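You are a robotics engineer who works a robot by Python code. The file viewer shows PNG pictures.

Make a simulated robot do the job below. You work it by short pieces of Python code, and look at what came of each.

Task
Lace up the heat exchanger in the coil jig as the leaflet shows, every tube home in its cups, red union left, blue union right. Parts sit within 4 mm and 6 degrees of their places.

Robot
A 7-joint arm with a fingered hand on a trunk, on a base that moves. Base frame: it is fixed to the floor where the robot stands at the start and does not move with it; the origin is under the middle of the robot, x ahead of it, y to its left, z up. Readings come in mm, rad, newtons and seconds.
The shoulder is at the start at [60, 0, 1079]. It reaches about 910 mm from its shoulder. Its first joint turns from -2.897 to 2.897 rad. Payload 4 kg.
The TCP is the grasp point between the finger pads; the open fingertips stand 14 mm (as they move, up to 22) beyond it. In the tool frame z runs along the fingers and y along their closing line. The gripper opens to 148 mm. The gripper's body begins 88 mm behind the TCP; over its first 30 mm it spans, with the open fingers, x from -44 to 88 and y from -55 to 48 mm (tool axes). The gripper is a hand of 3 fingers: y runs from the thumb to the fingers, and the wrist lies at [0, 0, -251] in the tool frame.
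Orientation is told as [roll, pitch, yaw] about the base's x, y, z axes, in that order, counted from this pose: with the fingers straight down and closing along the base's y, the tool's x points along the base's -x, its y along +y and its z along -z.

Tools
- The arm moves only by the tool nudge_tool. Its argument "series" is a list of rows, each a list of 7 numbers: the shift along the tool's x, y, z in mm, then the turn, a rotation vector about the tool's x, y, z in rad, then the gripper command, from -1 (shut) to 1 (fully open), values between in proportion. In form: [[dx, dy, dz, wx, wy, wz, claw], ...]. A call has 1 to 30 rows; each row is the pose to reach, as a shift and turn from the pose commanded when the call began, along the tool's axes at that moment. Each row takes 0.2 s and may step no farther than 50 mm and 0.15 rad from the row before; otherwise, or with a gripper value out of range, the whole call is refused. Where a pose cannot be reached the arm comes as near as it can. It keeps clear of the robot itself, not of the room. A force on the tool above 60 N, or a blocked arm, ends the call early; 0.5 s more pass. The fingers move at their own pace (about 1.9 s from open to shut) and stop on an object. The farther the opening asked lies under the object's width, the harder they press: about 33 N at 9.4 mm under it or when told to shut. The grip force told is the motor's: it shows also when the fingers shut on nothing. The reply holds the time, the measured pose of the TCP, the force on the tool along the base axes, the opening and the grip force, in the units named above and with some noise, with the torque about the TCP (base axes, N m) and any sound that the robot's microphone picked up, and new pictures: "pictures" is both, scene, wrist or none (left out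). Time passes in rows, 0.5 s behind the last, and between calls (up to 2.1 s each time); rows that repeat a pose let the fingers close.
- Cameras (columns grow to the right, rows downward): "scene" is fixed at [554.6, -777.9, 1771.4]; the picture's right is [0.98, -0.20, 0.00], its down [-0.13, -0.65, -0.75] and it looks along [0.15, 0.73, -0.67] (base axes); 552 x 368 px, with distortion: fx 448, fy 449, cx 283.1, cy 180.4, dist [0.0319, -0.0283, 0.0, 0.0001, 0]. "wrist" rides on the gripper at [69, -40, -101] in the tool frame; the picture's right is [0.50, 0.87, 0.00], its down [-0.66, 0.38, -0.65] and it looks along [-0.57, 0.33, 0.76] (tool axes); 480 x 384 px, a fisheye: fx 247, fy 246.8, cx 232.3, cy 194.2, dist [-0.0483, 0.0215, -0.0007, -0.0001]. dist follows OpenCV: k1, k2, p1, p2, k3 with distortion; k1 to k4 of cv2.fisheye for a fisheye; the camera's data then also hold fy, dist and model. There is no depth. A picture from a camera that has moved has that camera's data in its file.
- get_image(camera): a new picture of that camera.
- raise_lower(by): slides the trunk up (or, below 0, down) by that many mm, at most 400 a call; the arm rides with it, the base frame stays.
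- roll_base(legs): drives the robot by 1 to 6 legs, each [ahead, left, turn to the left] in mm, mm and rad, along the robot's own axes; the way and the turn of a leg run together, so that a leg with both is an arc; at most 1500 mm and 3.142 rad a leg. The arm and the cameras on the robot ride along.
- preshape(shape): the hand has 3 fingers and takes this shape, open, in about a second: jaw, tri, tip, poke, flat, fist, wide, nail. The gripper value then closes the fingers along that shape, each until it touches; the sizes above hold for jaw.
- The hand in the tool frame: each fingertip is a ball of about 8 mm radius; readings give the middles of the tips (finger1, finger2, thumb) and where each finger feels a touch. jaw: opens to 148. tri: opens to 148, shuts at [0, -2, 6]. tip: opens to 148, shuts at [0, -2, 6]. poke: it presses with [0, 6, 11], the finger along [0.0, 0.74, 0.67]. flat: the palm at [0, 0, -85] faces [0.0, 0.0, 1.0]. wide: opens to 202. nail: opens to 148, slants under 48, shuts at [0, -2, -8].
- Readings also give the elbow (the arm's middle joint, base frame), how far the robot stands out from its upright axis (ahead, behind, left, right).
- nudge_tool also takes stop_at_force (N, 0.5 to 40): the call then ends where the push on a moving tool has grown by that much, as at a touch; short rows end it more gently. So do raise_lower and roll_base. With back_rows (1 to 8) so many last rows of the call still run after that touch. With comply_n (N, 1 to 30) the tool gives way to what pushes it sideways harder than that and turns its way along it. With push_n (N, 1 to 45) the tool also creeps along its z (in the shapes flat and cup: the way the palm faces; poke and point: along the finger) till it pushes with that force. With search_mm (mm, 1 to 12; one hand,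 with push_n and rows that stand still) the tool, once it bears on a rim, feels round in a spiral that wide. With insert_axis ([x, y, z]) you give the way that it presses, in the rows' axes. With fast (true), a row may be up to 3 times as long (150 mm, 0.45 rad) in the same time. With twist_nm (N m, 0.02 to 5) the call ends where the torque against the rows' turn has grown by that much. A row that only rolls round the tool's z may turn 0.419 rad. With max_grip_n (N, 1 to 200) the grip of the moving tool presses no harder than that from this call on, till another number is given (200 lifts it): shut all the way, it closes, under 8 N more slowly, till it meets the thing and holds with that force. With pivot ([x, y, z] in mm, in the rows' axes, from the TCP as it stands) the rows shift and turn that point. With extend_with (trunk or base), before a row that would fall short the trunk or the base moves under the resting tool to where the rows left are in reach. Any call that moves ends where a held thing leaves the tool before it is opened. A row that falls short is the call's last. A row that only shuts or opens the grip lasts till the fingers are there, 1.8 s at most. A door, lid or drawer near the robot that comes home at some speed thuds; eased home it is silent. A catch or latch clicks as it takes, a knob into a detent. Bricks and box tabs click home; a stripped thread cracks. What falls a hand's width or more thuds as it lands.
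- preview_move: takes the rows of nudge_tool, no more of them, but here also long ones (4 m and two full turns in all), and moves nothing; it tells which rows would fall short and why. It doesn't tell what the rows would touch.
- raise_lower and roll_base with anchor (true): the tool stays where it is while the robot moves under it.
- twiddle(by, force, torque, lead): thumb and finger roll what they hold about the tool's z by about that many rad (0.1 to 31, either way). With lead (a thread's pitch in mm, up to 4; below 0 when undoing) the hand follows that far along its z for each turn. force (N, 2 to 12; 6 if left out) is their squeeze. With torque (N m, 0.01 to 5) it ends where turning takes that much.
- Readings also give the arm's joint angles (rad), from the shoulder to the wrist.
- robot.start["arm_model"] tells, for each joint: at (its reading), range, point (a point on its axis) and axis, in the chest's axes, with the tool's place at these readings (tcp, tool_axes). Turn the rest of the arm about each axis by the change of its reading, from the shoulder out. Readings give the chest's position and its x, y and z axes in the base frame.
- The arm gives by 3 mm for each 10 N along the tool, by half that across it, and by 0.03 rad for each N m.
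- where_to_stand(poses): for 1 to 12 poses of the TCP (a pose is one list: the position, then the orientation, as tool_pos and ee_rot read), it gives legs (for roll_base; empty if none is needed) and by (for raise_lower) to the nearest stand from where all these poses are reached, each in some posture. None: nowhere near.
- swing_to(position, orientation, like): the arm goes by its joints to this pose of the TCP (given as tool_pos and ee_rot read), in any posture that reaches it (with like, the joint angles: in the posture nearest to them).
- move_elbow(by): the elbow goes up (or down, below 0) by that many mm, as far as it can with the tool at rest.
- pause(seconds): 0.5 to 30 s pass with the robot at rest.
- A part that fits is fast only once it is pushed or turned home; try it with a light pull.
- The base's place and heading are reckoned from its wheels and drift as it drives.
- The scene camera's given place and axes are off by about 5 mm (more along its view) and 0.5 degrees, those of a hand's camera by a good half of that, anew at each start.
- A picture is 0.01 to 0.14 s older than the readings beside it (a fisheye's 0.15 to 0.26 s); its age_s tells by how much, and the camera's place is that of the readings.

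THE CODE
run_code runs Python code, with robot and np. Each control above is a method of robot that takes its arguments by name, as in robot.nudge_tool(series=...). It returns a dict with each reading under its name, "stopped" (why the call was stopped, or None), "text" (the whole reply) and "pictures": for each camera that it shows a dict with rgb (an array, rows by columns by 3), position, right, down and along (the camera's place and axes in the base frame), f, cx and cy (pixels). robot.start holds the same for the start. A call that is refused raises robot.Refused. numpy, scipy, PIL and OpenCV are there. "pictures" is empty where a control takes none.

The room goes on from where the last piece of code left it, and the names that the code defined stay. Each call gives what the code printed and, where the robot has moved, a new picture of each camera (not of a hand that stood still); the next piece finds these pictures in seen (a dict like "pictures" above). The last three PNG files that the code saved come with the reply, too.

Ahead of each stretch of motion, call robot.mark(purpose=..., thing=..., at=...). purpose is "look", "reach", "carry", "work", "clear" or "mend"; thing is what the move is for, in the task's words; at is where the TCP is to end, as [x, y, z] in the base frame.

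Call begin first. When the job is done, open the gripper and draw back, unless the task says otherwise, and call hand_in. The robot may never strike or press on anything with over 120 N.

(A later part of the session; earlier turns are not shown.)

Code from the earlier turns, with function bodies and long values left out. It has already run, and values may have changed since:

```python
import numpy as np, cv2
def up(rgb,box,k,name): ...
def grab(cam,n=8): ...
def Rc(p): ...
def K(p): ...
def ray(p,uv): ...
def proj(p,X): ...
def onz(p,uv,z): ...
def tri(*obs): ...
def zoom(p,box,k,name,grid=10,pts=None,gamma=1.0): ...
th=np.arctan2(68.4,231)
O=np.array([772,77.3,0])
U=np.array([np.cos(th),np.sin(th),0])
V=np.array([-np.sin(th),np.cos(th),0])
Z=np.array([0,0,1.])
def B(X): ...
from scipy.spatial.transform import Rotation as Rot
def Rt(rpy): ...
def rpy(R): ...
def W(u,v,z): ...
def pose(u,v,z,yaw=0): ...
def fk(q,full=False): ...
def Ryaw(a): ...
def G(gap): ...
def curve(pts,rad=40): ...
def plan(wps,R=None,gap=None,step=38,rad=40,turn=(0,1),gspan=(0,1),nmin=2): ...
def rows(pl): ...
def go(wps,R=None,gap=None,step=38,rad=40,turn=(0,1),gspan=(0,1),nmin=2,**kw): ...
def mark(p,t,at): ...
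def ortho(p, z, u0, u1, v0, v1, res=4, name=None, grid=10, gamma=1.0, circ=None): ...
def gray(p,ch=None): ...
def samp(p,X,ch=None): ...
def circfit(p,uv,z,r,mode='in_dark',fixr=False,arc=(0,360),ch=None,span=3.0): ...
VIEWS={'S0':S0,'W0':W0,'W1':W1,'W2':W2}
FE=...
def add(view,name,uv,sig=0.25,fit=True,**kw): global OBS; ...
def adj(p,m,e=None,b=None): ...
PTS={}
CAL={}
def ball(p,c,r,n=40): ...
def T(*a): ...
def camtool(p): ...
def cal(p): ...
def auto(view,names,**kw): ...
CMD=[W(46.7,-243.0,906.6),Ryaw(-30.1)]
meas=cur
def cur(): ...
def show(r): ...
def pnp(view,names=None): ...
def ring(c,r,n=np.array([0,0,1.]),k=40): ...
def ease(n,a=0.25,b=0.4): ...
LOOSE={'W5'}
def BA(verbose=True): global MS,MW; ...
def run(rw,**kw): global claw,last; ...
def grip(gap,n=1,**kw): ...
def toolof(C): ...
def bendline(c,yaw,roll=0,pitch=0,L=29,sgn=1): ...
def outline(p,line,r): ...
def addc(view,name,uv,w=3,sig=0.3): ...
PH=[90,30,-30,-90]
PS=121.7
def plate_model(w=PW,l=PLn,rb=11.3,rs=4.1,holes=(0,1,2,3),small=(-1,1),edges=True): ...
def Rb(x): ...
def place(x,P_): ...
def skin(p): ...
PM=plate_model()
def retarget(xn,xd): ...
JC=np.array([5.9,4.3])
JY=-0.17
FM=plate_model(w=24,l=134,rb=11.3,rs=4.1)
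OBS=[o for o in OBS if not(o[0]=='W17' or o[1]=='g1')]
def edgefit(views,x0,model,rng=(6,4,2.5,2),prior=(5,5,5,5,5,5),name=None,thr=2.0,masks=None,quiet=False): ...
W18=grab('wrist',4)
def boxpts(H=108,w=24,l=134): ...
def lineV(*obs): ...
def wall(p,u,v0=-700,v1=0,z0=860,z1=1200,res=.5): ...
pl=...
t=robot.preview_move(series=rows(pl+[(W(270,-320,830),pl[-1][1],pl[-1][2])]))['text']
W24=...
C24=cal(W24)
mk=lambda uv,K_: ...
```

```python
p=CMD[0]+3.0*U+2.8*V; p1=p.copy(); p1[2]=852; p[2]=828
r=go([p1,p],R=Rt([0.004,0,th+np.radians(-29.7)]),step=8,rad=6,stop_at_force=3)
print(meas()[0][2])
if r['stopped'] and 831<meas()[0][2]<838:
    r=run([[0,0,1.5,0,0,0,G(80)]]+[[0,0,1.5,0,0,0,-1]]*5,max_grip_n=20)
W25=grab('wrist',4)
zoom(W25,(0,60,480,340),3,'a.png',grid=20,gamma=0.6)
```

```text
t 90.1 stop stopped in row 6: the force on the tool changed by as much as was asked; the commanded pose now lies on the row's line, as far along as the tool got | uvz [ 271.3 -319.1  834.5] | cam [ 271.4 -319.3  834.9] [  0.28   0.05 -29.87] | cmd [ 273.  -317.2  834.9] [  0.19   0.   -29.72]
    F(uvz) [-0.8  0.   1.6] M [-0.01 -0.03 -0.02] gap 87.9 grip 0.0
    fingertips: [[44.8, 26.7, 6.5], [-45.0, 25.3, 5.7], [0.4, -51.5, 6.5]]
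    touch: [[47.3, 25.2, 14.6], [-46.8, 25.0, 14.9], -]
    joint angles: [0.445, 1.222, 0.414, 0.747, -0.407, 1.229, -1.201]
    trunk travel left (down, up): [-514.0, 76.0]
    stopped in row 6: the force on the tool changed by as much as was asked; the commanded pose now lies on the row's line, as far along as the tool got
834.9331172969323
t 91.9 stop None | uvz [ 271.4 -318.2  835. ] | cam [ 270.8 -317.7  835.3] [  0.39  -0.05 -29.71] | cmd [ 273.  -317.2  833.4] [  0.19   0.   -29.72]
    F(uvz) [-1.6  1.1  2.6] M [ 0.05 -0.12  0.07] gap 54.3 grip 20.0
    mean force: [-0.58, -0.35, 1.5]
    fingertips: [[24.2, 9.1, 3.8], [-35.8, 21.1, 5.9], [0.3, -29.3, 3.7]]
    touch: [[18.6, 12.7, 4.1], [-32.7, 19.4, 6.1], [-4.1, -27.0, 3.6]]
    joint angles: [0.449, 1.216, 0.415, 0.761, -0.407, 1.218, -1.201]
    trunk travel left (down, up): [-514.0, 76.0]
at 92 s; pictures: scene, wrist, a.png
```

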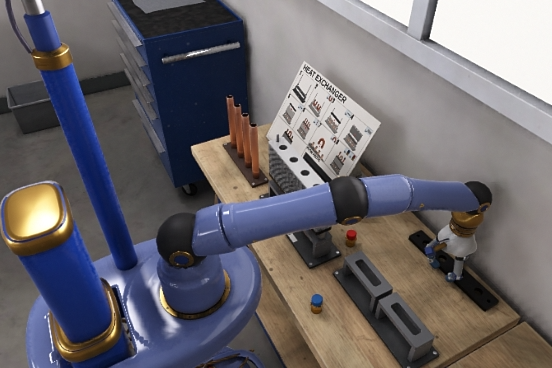

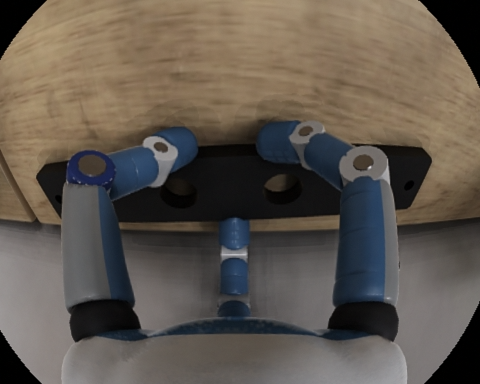

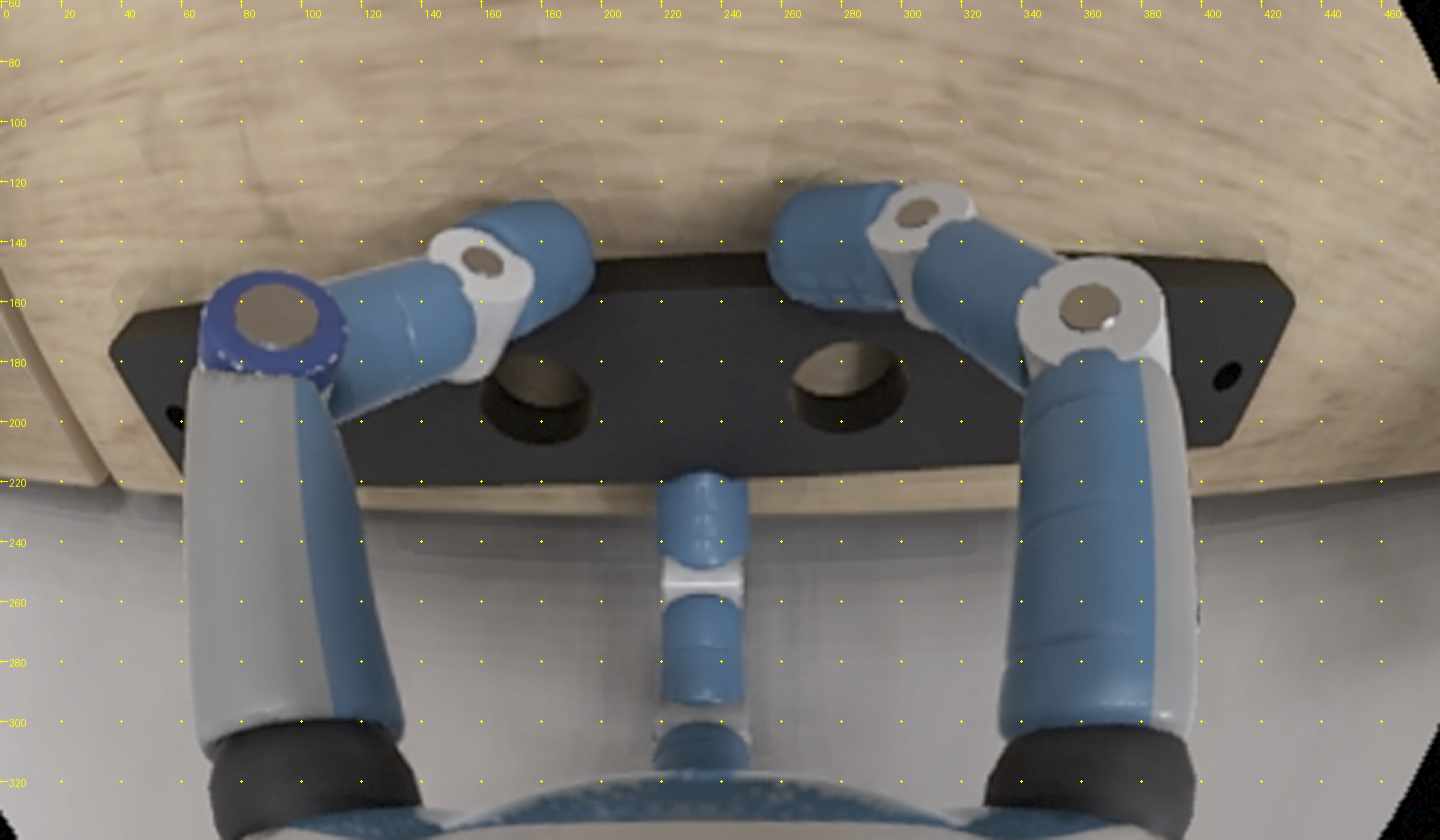

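```python
mark('carry','upper end plate',W(-6.5,4.3,1055))
r=go([CMD[0]+[0,0,15],CMD[0]+[0,0,32]-8*U],step=9,rad=10)
W26=grab('wrist',4)
pt=B(meas()[0])
mk=lambda uv,K_: (K_!='e-1')
x26=edgefit([cal(W26)],[pt[0]+12,pt[1]-1,pt[2]-4,0,0,-2],PM,rng=(8,5,3,2,1.5),prior=(5,5,3,3,3,3),name=['a.png'],masks=[mk],thr=1.0)
```

```text
t 93.5 stop None | uvz [ 263.1 -319.2  866.4] | cam [ 264.  -318.7  865.1] [  0.14   0.15 -29.83] | cmd [ 265.  -317.2  865.4] [  0.19   0.   -29.72]
    F(uvz) [-0.6 -0.4 -2.1] M [0.02 0.02 0.01] gap 53.4 grip 20.6
    fingertips: [[21.2, 4.8, 2.3], [-36.5, 21.2, 6.1], [0.5, -28.2, 3.5]]
    touch: [[17.3, 9.2, 3.0], [-32.2, 19.1, 6.2], [-4.2, -24.7, 3.4]]
    joint angles: [0.464, 1.138, 0.419, 0.824, -0.396, 1.239, -1.194]
    trunk travel left (down, up): [-514.0, 76.0]
pose [ 275.75 -320.34  860.51   -0.04    3.03    3.64] n [183] med 0.23 sd [0.15 0.14 0.13 0.08 0.33 0.11]
at 94 s; pictures: scene, wrist, a.png
```

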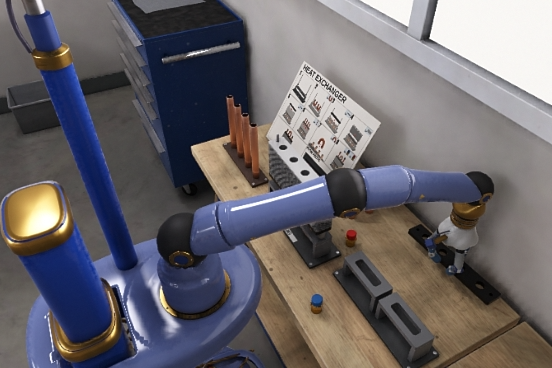

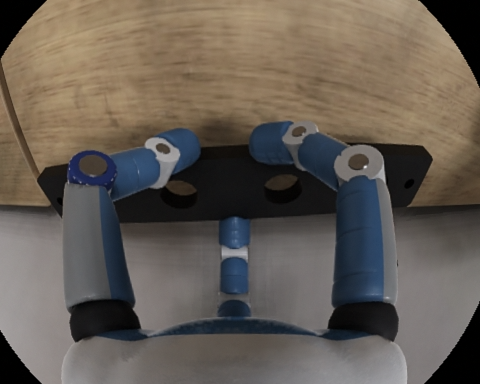

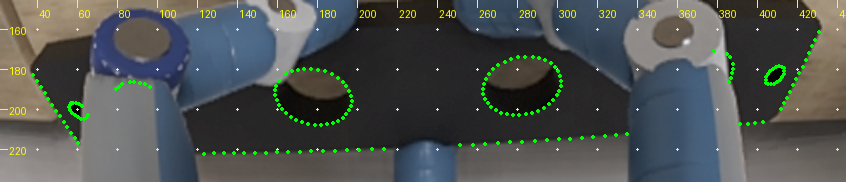

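```python
p,R=retarget(x26,[JC[0],JC[1],1087,0,0.5,JY]); print(B(p),np.degrees(rpy(R)-[0,0,th]))
r=go([W(190,-312,940),W(125,-230,1112),p+[0,0,22],p],R=R,step=36,rad=[50,80,15])
W27=grab('wrist',4); S27=grab('scene',4); VIEWS['W27']=W27
zoom(W27,(0,0,480,340),3,'a.png',grid=20,gamma=0.7); zoom(S27,(250,80,370,230),7,'b.png')
```

```text
[  -4.8    8.1 1091.4] [  1.61502637  -2.09397615 -33.55916228]
t 98.5 stop None | uvz [  -7.3    8.6 1092. ] | cam [  -4.7    8.  1092.8] [  1.33  -1.85 -33.88] | cmd [  -4.8    8.1 1091.4] [  1.62  -2.09 -33.56]
    F(uvz) [ 0.2 -0.3 -2.3] M [0.02 0.01 0.02] gap 53.9 grip 20.2
    fingertips: [[19.7, 4.6, 0.9], [-39.0, 19.0, 6.2], [0.5, -28.2, 3.5]]
    touch: [[15.0, 7.5, 5.4], [-34.9, 17.1, 6.5], [-3.9, -25.3, 2.6]]
    joint angles: [0.328, -0.002, 0.73, 1.909, -0.016, 1.194, -0.572]
    trunk travel left (down, up): [-514.0, 76.0]
at 99 s; pictures: scene, wrist, a.png, b.png
```

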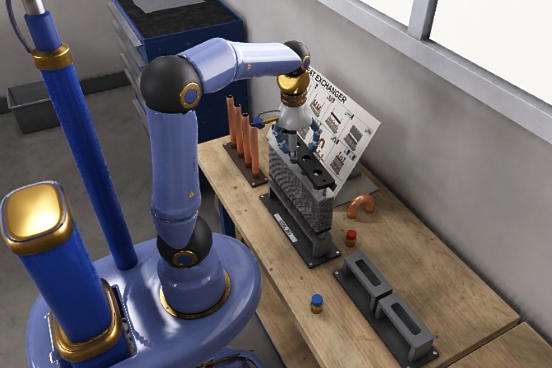

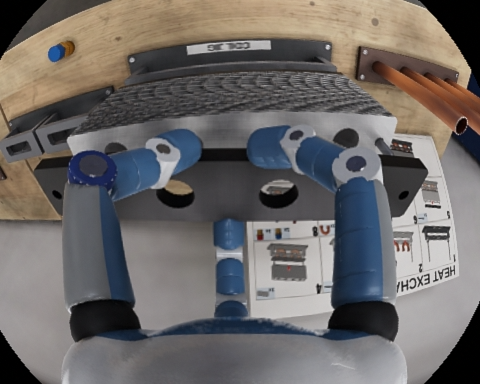

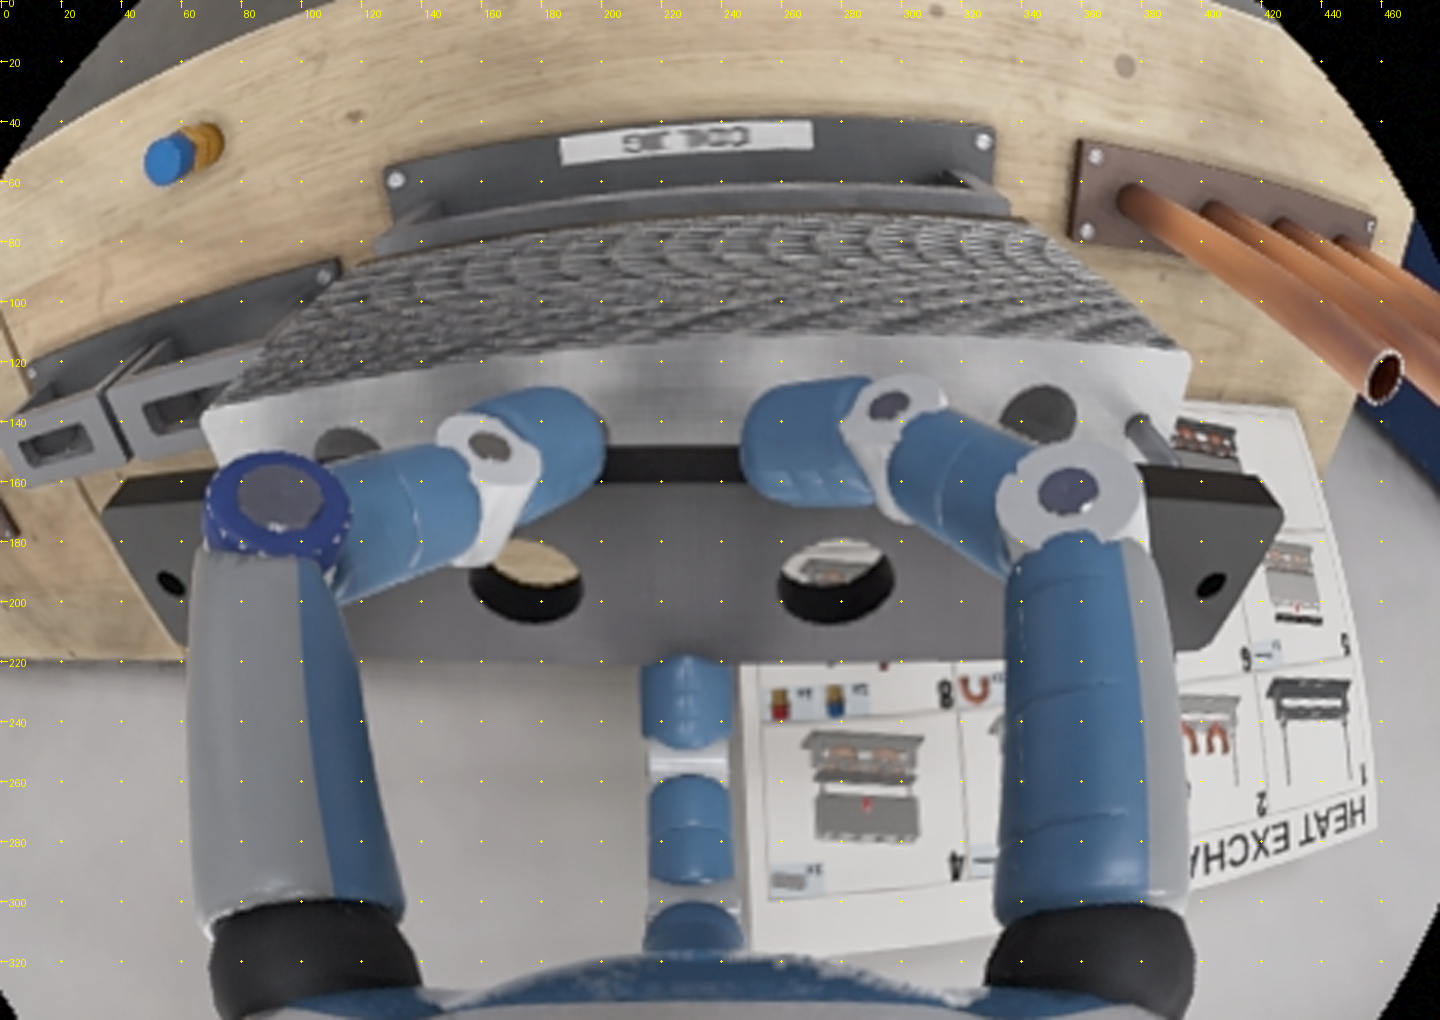

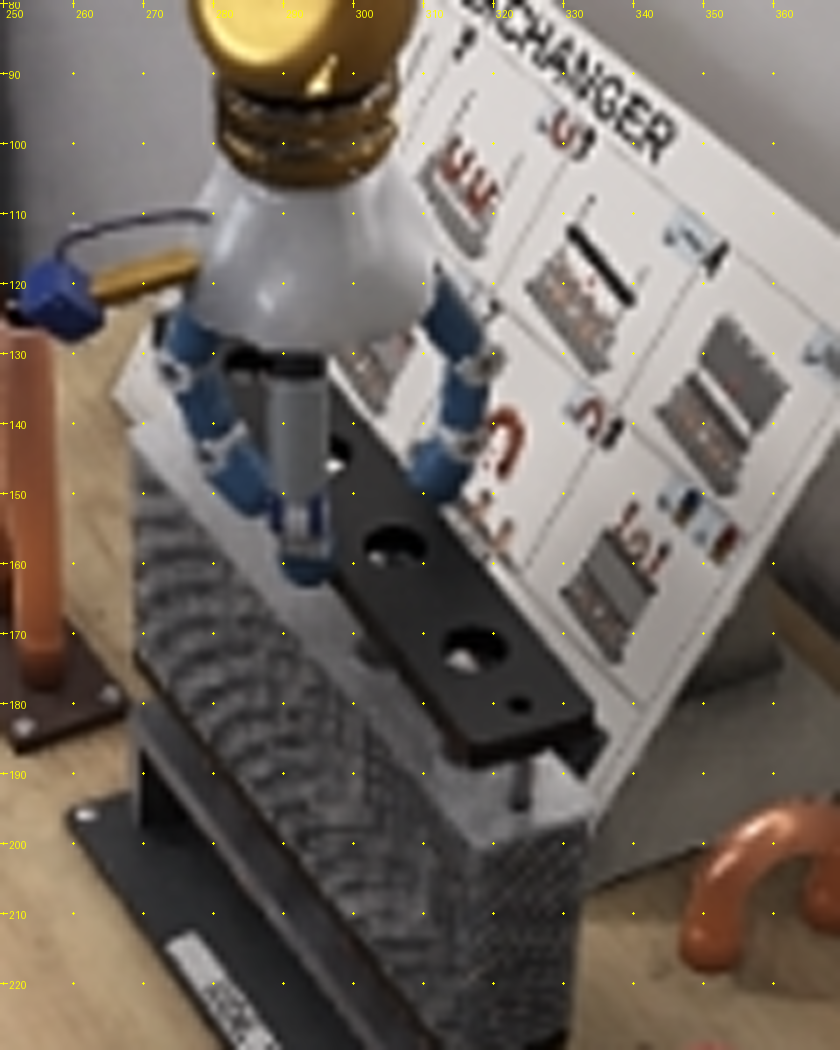

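```python
auto('W27',['jFL','jFR','hFL','hFR','tFR','tBR','knot2'])
for n in ['lFR','lBR','lFL','lBL']: addc('W27',n,proj(cal(W27),PTS[n]),w=2,sig=.5)
C27=pnp('W27')
x27=edgefit([C27],[7,1,1087,0,0,-3],PM,rng=(6,4,2,1.5),prior=(5,5,3,3,3,3),name=['a.png'],masks=[lambda uv,K_: (K_!='e-1')|((uv[:,0]>203)&(uv[:,0]<244))],thr=1.5)
print(B(place(x27,np.array([[0,PS,-12],[0,-PS,-12]]))))
xp=edgefit([C27],[6,4,1039.5,0,0,-.3],FM,rng=(4,2,1.5),prior=(3,3,1,.1,.1,1),masks=[lambda uv,K_: (uv[:,1]<146)&((K_=='e-1')|(K_=='h0')|(K_=='n1')|(K_=='n-1'))],name=['b.png'])
```

```text
W27 jFL [327.44  46.7 ] d [0.6 0.3] r 3.8 q 8.6
W27 jFR [131.51  59.58] d [ 0.3 -0.1] r 3.9 q 8.2
W27 hFL [107.41  91.95] d [ 0.1 -0.1] r 4.1 q 5.1
W27 hFR [ 10.08 123.98] d [ 0.3 -0.3] r 4.4 q 6.0
W27 tFR [364.64  51.65] d [-0.   0.2] r 3.6 q 7.2
W27 tBR [361.79  76.41] d [0.6 0.2] r 3.7 q 7.5
W27 knot2 [374.59  21.56] d [0.5 0.3] r 6.9 q 4.9
W27 tool by picture [  -4.6    7.7 1092.6] [  1.26  -1.87 -33.84] given [  -4.7    8.  1092.8] res 2.0
pose [   8.65    3.06 1088.67    0.59    0.86   -3.63] n [171] med 0.25 sd [0.15 0.12 0.14 0.08 0.33 0.11]
[[  16.2  124.6 1077.9]
 [   0.8 -118.3 1075.4]]
pose [   5.32    3.68 1039.34    0.02   -0.     -0.25] n [94] med 0.22 sd [0.25 0.34 0.49 0.1  0.1  0.09]
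at 99 s; pictures: a.png, b.png
```

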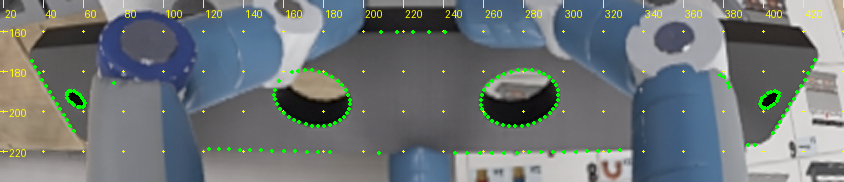

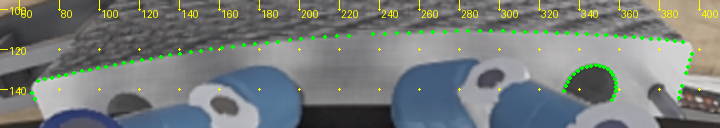

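```python
p,R=retarget(x27,[5.7,4.1,1079,0,0.3,-0.2]); print(B(p),np.degrees(rpy(R)-[0,0,th]))
r=go([p],R=R,step=5,nmin=4,turn=(0,.9))
W28=grab('wrist',4); VIEWS['W28']=W28
auto('W28',['jFL','jFR','hFL','hFR','tFR','tBR','knot2'])
C28=pnp('W28')
x28=edgefit([C28],[5.7,4.1,1079,0,0.3,-0.2],PM,rng=(6,4,2,1.5),prior=(5,5,3,3,3,3),name=['a.png'],masks=[lambda uv,K_: (K_!='e-1')|((uv[:,0]>203)&(uv[:,0]<244))],thr=1.5)
print(B(place(x28,np.array([[0,PS,-12],[0,-PS,-12]]))))
```

```text
[  -8.1    8.4 1081.6] [  1.38180143  -2.87292191 -30.11273665]
t 99.6 stop None | uvz [  -8.8    9.  1082. ] | cam [  -8.3    8.2 1083. ] [  1.29  -2.76 -30.19] | cmd [  -8.1    8.4 1081.6] [  1.38  -2.87 -30.11]
    F(uvz) [ 0.8 -0.2 -1.9] M [0.03 0.03 0.02] gap 53.9 grip 20.1
    fingertips: [[19.7, 4.6, 0.9], [-39.0, 19.0, 6.2], [0.5, -28.2, 3.5]]
    touch: [[14.7, 8.2, 5.3], [-35.9, 16.8, 5.9], [-3.9, -25.5, 3.1]]
    joint angles: [0.323, -0.01, 0.731, 1.95, -0.019, 1.15, -0.625]
    trunk travel left (down, up): [-514.0, 76.0]
W28 jFL [331.63  52.3 ] d [ 0.2 -1.7] r 4.0 q 8.7
W28 jFR [129.7   54.91] d [-0.7  0.2] r 4.0 q 7.7
W28 hFL [103.7   86.66] d [-0.4  0.2] r 4.0 q 5.9
W28 hFR [  3.67 114.47] d [0.2 1.1] r 3.4 q 7.0
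W28 tFR [369.16  59.59] d [-0. -2.] r 3.8 q 7.8
W28 tBR [364.48  84.66] d [ 0.9 -1.6] r 4.1 q 7.9
W28 knot2 [381.12  29.72] d [-0. -2.] r 6.9 q 5.0
W28 tool by picture [  -6.7    8.7 1082.1] [  1.27  -2.77 -30.66] given [  -8.3    8.2 1083. ] res 1.7
pose [   6.87    4.9  1078.31    0.03   -0.15   -0.26] n [171] med 0.25 sd [0.15 0.12 0.13 0.08 0.32 0.11]
[[   7.4  126.6 1066.4]
 [   6.4 -116.8 1066.2]]
at 100 s; pictures: scene, wrist, a.png
```

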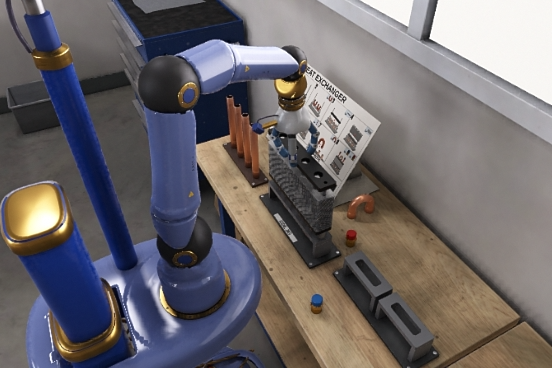

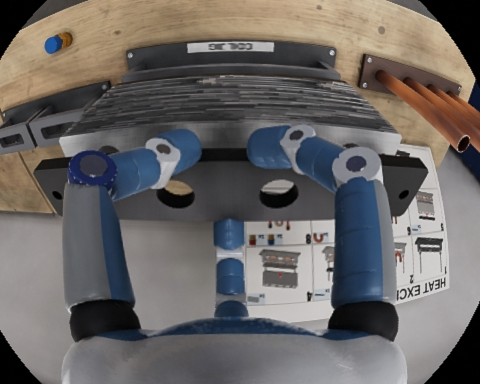

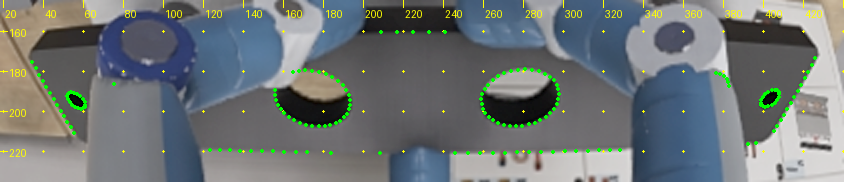

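```python
p=CMD[0]-0.3*V; p[2]=1050
r=go([p],R=Rot.from_rotvec([0,0,np.radians(-0.15)]).as_matrix()@CMD[1],step=6,turn=(0,.2),stop_at_force=5)
W29=grab('wrist',4); S29=grab('scene',4)
zoom(W29,(0,60,480,280),3,'a.png',grid=20,gamma=0.7); zoom(S29,(250,100,370,250),7,'b.png')
```

```text
t 101.8 stop stopped in row 8: the force on the tool changed by as much as was asked; the commanded pose now lies on the row's line, as far along as the tool got | uvz [  -9.7    9.1 1056.1] | cam [  -8.5    8.1 1055.7] [  1.48  -3.07 -30.88] | cmd [  -8.1    8.2 1055.7] [  1.38  -2.87 -30.26]
    F(uvz) [-0.   0.5 -0.1] M [-0.05 -0.04 -0.08] gap 53.2 grip 20.3
    fingertips: [[18.4, 5.0, 0.9], [-38.6, 20.4, 5.7], [0.2, -27.5, 2.5]]
    touch: [[14.9, 6.9, 2.8], [-34.9, 18.1, 6.5], [-3.7, -23.6, 2.4]]
    joint angles: [0.311, 0.016, 0.733, 2.014, -0.045, 1.063, -0.588]
    trunk travel left (down, up): [-514.0, 76.0]
    stopped in row 8: the force on the tool changed by as much as was asked; the commanded pose now lies on the row's line, as far along as the tool got
at 102 s; pictures: scene, wrist, a.png, b.png
```

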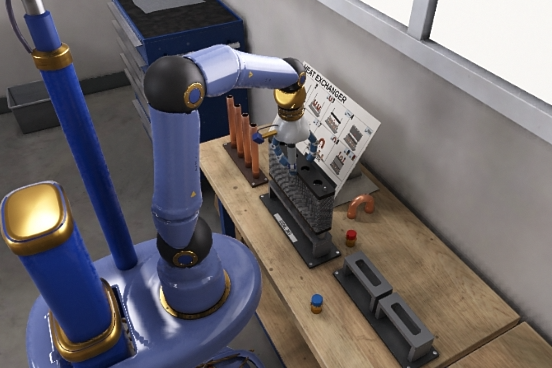

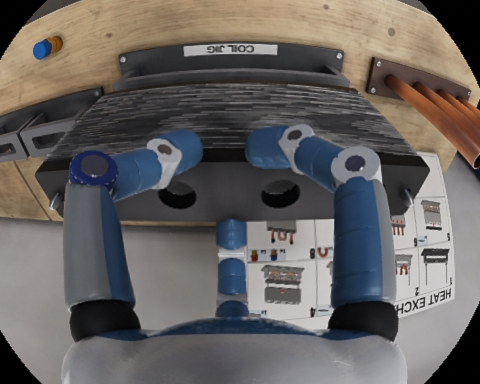

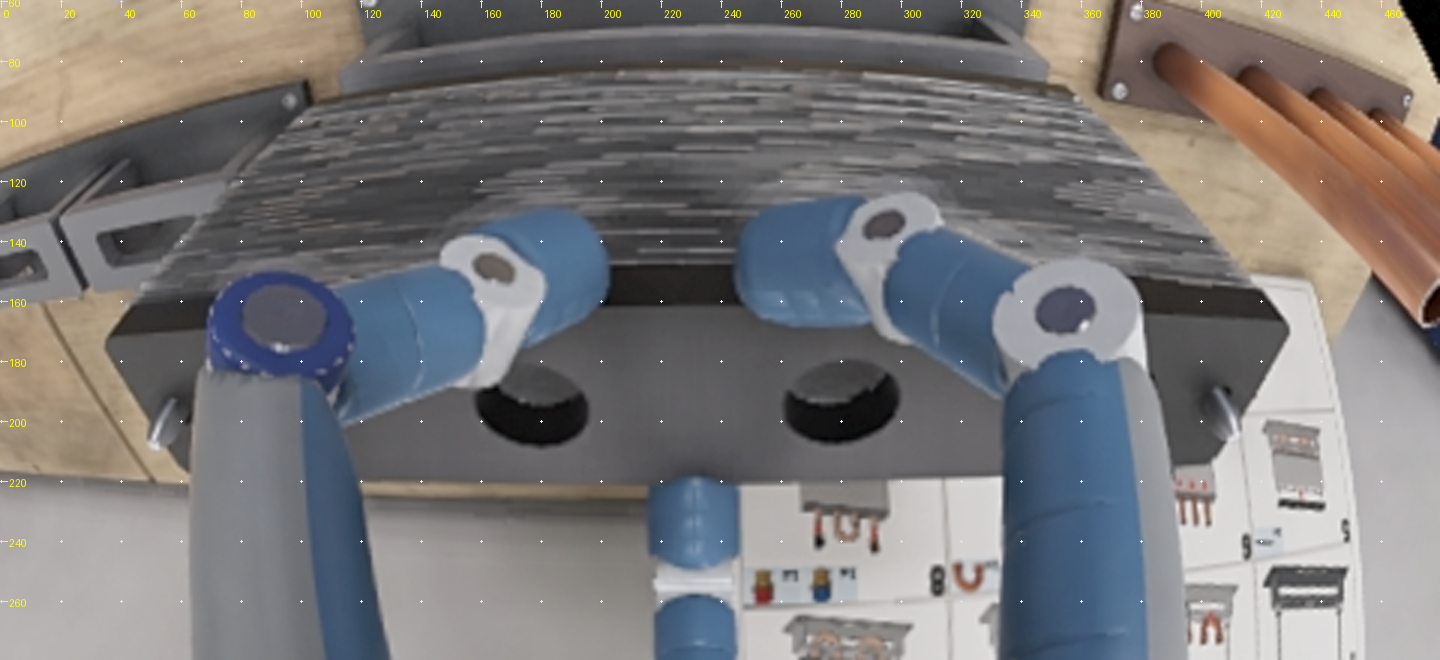

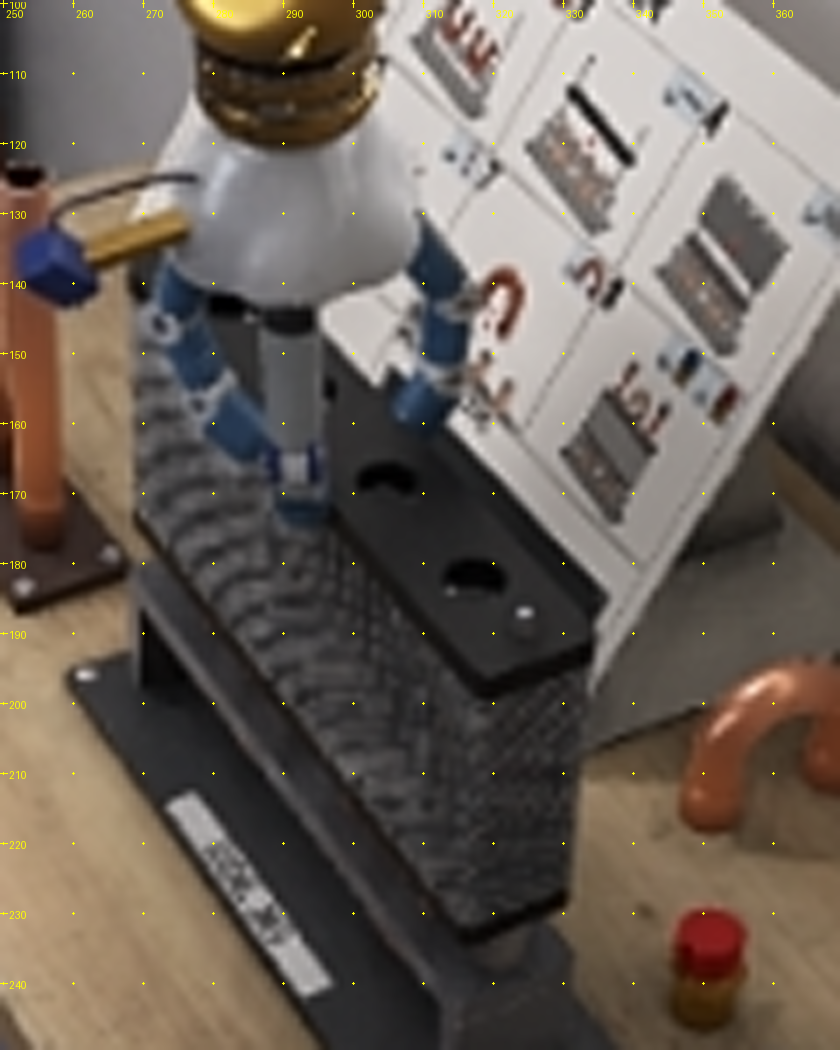

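```python
mark('clear','upper end plate',CMD[0]+[0,0,75])
grip(82,max_grip_n=40)
m0=meas()[0]
r=robot.raise_lower(by=75.); last=r; CMD[0]=CMD[0]+[0,0,75]; show(r)
mark('reach','first tube',W(-12,243,1020))
r=robot.roll_base(legs=[[0,120.,0]]); last=r; show(r); print(r['robot x, y, heading'])
W30=grab('wrist',4); S30=grab('scene',4)
zoom(W30,(0,0,480,340),3,'a.png',grid=20,gamma=0.7); zoom(S30,(200,80,370,250),6,'b.png')
```

```text
t 103.5 stop None | uvz [  -9.7    7.3 1055.2] | cam [  -8.7    8.  1054.9] [  1.47  -2.62 -30.42] | cmd [  -8.1    8.2 1055.7] [  1.38  -2.87 -30.26]
    F(uvz) [-0.3  0.7 -0.3] M [-0.02 -0.    0.04] gap 82.1 grip 0.0
    mean force: [-0.28, 0.11, 0.19]
    fingertips: [[41.1, 23.9, 6.3], [-43.5, 24.3, 6.2], [-0.3, -48.8, 5.2]]
    joint angles: [0.312, 0.019, 0.73, 2.012, -0.038, 1.066, -0.606]
    trunk travel left (down, up): [-514.0, 76.0]
t 105.0 stop None | uvz [ -10.5    8.8 1128.5] | cam [  -9.7    7.5 1128.4] [  1.33  -2.5  -30.44] | cmd [  -8.1    8.2 1130.7] [  1.38  -2.87 -30.26]
    F(uvz) [0.4 0.8 0. ] M [-0.   -0.04 -0.02] gap 81.7 grip 0.0
    fingertips: [[41.1, 23.9, 6.3], [-43.1, 25.4, 6.0], [-0.3, -48.8, 5.2]]
    joint angles: [0.295, 0.017, 0.712, 2.011, -0.038, 1.07, -0.604]
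    trunk travel left (down, up): [-589.0, 1.0]
t 106.8 stop None | uvz [  -9.9  124.4 1130.7] | cam [  -8.7  123.7 1130.7] [  1.35  -2.59 -30.36] | cmd [  -8.1    8.2 1130.7] [  1.38  -2.87 -30.26]
    F(uvz) [ 0.6  0.5 -0.3] M [ 0.01 -0.03  0.  ] gap 81.7 grip 0.0
    fingertips: [[41.1, 23.9, 6.3], [-43.1, 25.4, 6.0], [-0.3, -48.8, 5.2]]
    joint angles: [0.293, 0.017, 0.714, 2.009, -0.04, 1.073, -0.602]
    trunk travel left (down, up): [-587.0, 3.0]
[393.3, -53.0, 0.291]
at 107 s; pictures: scene, wrist, a.png, b.png
```

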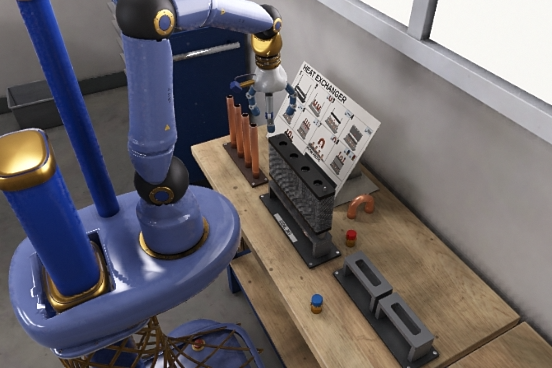

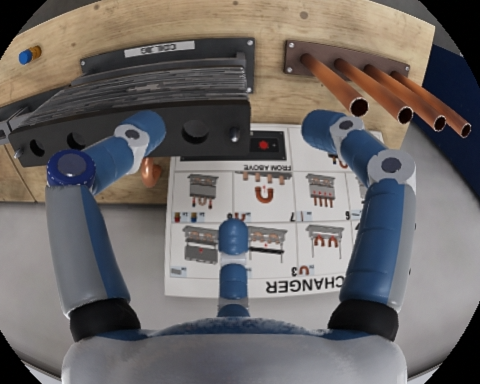

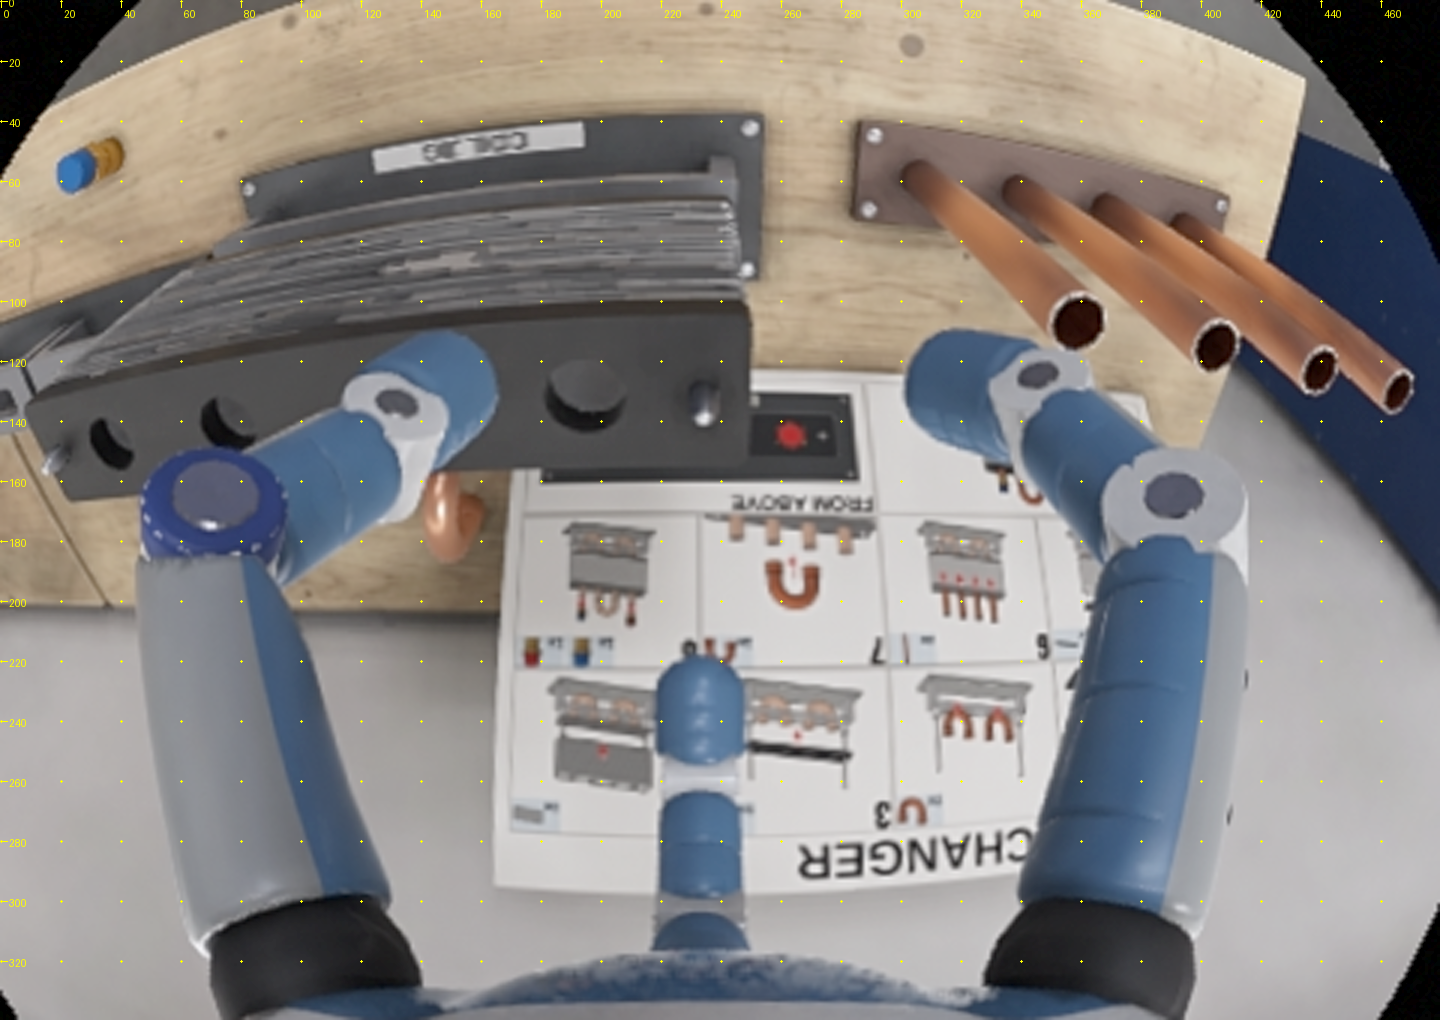

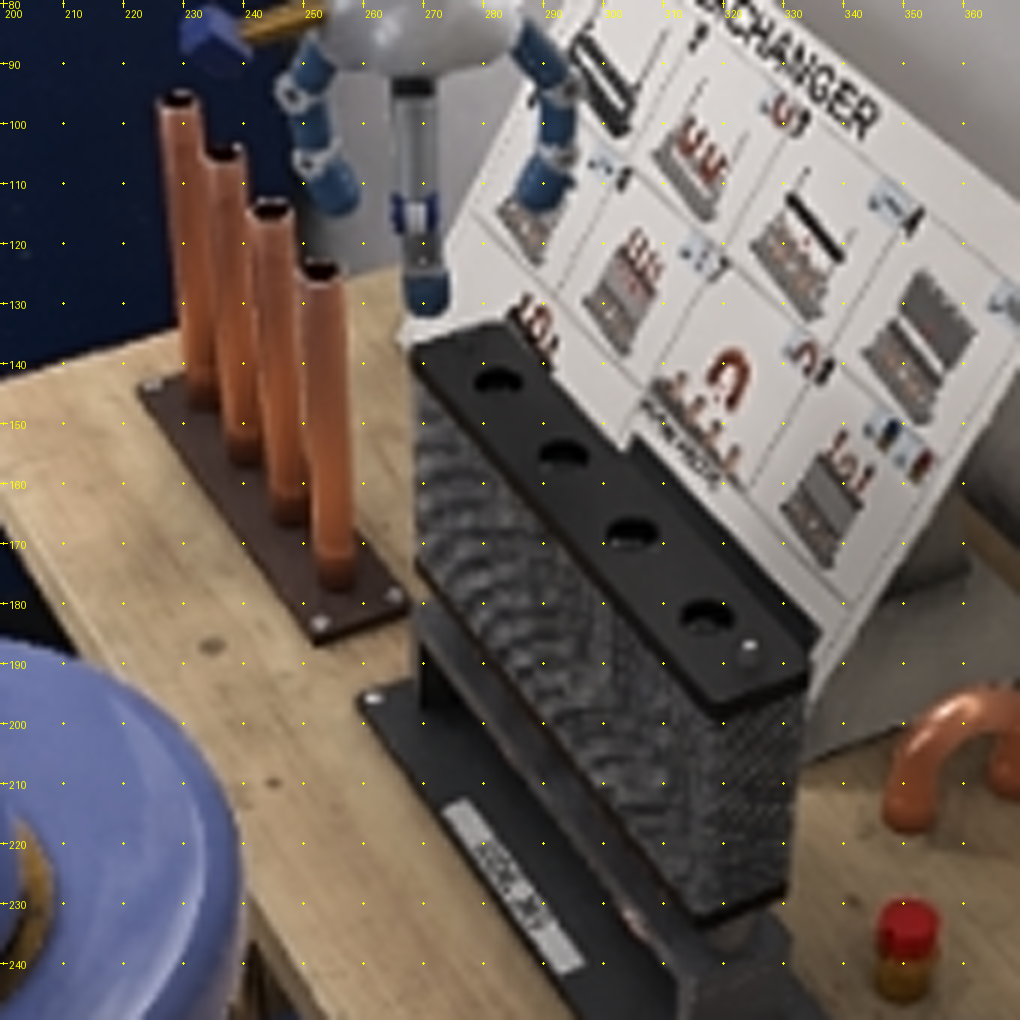

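```python
VIEWS['W30']=W30; VIEWS['S30']=S30; LOOSE|={'W30','W28'}
add('W30','jFL',(249.7,42)); add('W30','jFR',(82.3,62.5)); add('W30','tFR',(291,44.3)); add('W30','tBR',(289.3,69.3)); add('W30','knot2',(303.3,14.7)); add('W30','knot1',(96,6.5),.5); add('W30','jBL',(248.7,89.5))
add('W30','leafTR',(164.3,295),.5,False)
for n,uv in zip(['lFR','lBR','lFL','lBL'],[(123.5,49.7),(124.5,57.3),(194.3,40),(194.3,48.3)]): addc('W30',n,uv,w=2,sig=.5)
FE['tFL']=(828,4,'in_bright'); add('W30','tFL',(406.7,68)); add('W27','tFL',(456.5,74.5),.4); add('S0','tFL',(225,143.7),.4)
for n in ('T1','T2','T3','T4'): FE[n]=(1028,9.3,'rim')
for n,uv in zip(('T1','T2','T3','T4'),[(359,106.5),(405,114.5),(439.3,122.7),(465.5,129.7)]): add('W30',n,uv,span=2)
add('W27','T1',(461.3,125.3),span=2)
for n,uv in zip(('T1','T2','T3','T4'),[(253,124.5),(244.7,114.4),(236.7,104.9),(229.3,96)]): add('S30',n,uv,.4,False)
for n in ('H1','H2','H3','H4'): FE[n]=(1051.5,11.3,'in_dark')
for n,uv in zip(('H1','H2','H3','H4'),[(282.5,143),(293.3,155.3),(304.8,168.3),(317.3,182.3)]): add('S30',n,uv,.4,span=1.5)
FE['H1']=FE['H4']=(1051.5,11.3,'any')
add('W30','H1',(194.7,131.5),span=1.5); add('W30','H4',(36.5,147.5),.4,span=1.5)
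BA(['T1','T2','T3','T4','H1','H4','tFL','tFR','jBL'])
C30=CAL['W30']; pt,Rt30=toolof(C30); pg,Rg=camtool(W30); print(B(pt),B(pg),np.degrees(rpy(Rt30)-rpy(Rg)))
xt=edgefit([C30],[5.7,4.1,1051.5,0,0,-0.2],PM,rng=(3,2,1.5),prior=(3,3,.5,.1,.1,1),name=['a.png'],masks=[lambda uv,K_: (K_!='s1')&(K_!='s-1')],thr=1.0)
print(B(place(xt,np.array([[0,y,0] for y in PH]))))
for n in ('k1','k2','k3','k4'):
    if n in PTS: print(n,B(PTS[n]))
print([B(onz(CAL['S14'],o[2],909.2)) for o in OBS if o[1] in('k1','k2')])
```

```text
W30 jFL [249.71  42.25] d [0.  0.3] r 4.2 q 7.9
W30 jFR [82.53 62.78] d [0.2 0.3] r 4.0 q 7.2
W30 tFR [291.02  44.59] d [0.  0.3] r 3.9 q 8.2
W30 tBR [289.28  69.4 ] d [-0.   0.1] r 3.8 q 7.7
W30 knot2 [303.44  14.79] d [0.1 0.1] r 6.9 q 5.1
W30 knot1 [96.    6.84] d [-0.   0.3] r 4.9 q 4.5
W30 jBL [248.78  89.4 ] d [ 0.1 -0.1] r 3.4 q 8.3
W30 tFL [406.41  67.19] d [-0.3 -0.8] r 2.2 q 7.1
W27 tFL [456.65  74.  ] d [ 0.2 -0.5] r 1.9 q 7.4
S0 tFL [225.05 143.83] d [0.  0.1] r 4.9 q 4.9
W30 T1 [359.14 107.4 ] d [0.1 0.9] r 10.4 q 6.4
W30 T2 [404.94 115.38] d [-0.1  0.9] r 10.5 q 6.7
W30 T3 [439.44 123.12] d [0.1 0.4] r 10.4 q 6.8
W30 T4 [465.41 130.2 ] d [-0.1  0.5] r 10.5 q 6.3
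W27 T1 [461.02 125.48] d [-0.3  0.2] r 10.4 q 6.8
S30 H1 [282.56 143.  ] d [0.1 0. ] r 10.3 q 3.8
S30 H2 [293.59 155.14] d [ 0.3 -0.2] r 10.4 q 3.7
S30 H3 [304.65 168.75] d [-0.1  0.5] r 11.3 q 3.3
S30 H4 [317.25 182.51] d [-0.   0.2] r 11.1 q 3.7
W30 H1 [194.55 131.86] d [-0.2  0.4] r 11.5 q 2.4
W30 H4 [ 36.53 147.8 ] d [0.  0.3] r 11.3 q 3.6
wrist [-0.    1.02  1.08] [-0.14 -0.1   0.02] sd [0.25 1.16 1.25] [0.09 0.08 0.09] scene [ 1.7 -0.8 -5. ] [ 0.3   0.06 -0.24]
view shifts {'W10': [-0.1, -0.5, -0.3], 'W11': [0.1, -1.3, -1.0], 'W14': [-0.5, 0.1, 0.7], 'W17': [0.1, 0.2, -0.2], 'W21': [-0.3, -0.1, 0.0], 'W27': [-0.2, 0.0, -0.8], 'W28': [0.9, 1.2, -1.1], 'W30': [-2.6, 2.1, -2.3]}
H1 [   6.    93.5 1047.2] [1.5 1.  2.8] S30:1.2 W30:0.1
H4 [   4.8  -87.6 1049. ] [1.2 1.4 2. ] S30:1.1 W30:0.6
T1 [ -12.1  247.6 1021.3] [1.1 2.1 2.7] W30:0.6 W27:1.0 S30:0.5
T2 [ -3.  329.2 998. ] [ 3.1 22.2 22.8] W30:0.1 S30:2.7
T3 [  3.9 417.3 981.3] [ 3.  68.2 54.1] W30:0.1 S30:2.8
T4 [  -4.2  457.8 1002.5] [ 1.5 37.7 24.1] W30:0.3 S30:1.4
jBL [ 46.8 150.7 831.1] [1.7 1.2 5.6] W14:0.6 W30:0.1
tFL [-35.3 458.4 816.9] [1.6 6.6 7. ] W30:0.4 W27:0.8 S0:1.3
tFR [-35.8 216.3 828.3] [0.8 0.9 1.8] S0:0.7 W1:0.2 W0:0.4 W6:0.1 W9:0.1 W7:0.0 W10:0.1 W27:0.5 W28:0.2 W30:0.1
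[ -10.8  125.5 1128.9] [  -8.7  123.7 1130.7] [ 0.09291669 -0.31979133 -0.11125191]
pose [   3.96    4.56 1051.02    0.06   -0.02    0.09] n [222] med 0.23 sd [0.15 0.16 0.25 0.09 0.1  0.08]
[[   3.8   94.6 1051.1]
 [   3.9   34.6 1051.1]
 [   4.   -25.4 1051. ]
 [   4.1  -85.4 1050.9]]
k3 [  5.3 -25.2 908.3]
k4 [  5.8 -84.8 908.4]
[array([  6. ,  92.8, 909.2]), array([  4.8,  32.2, 909.2])]
at 107 s; pictures: a.png
```

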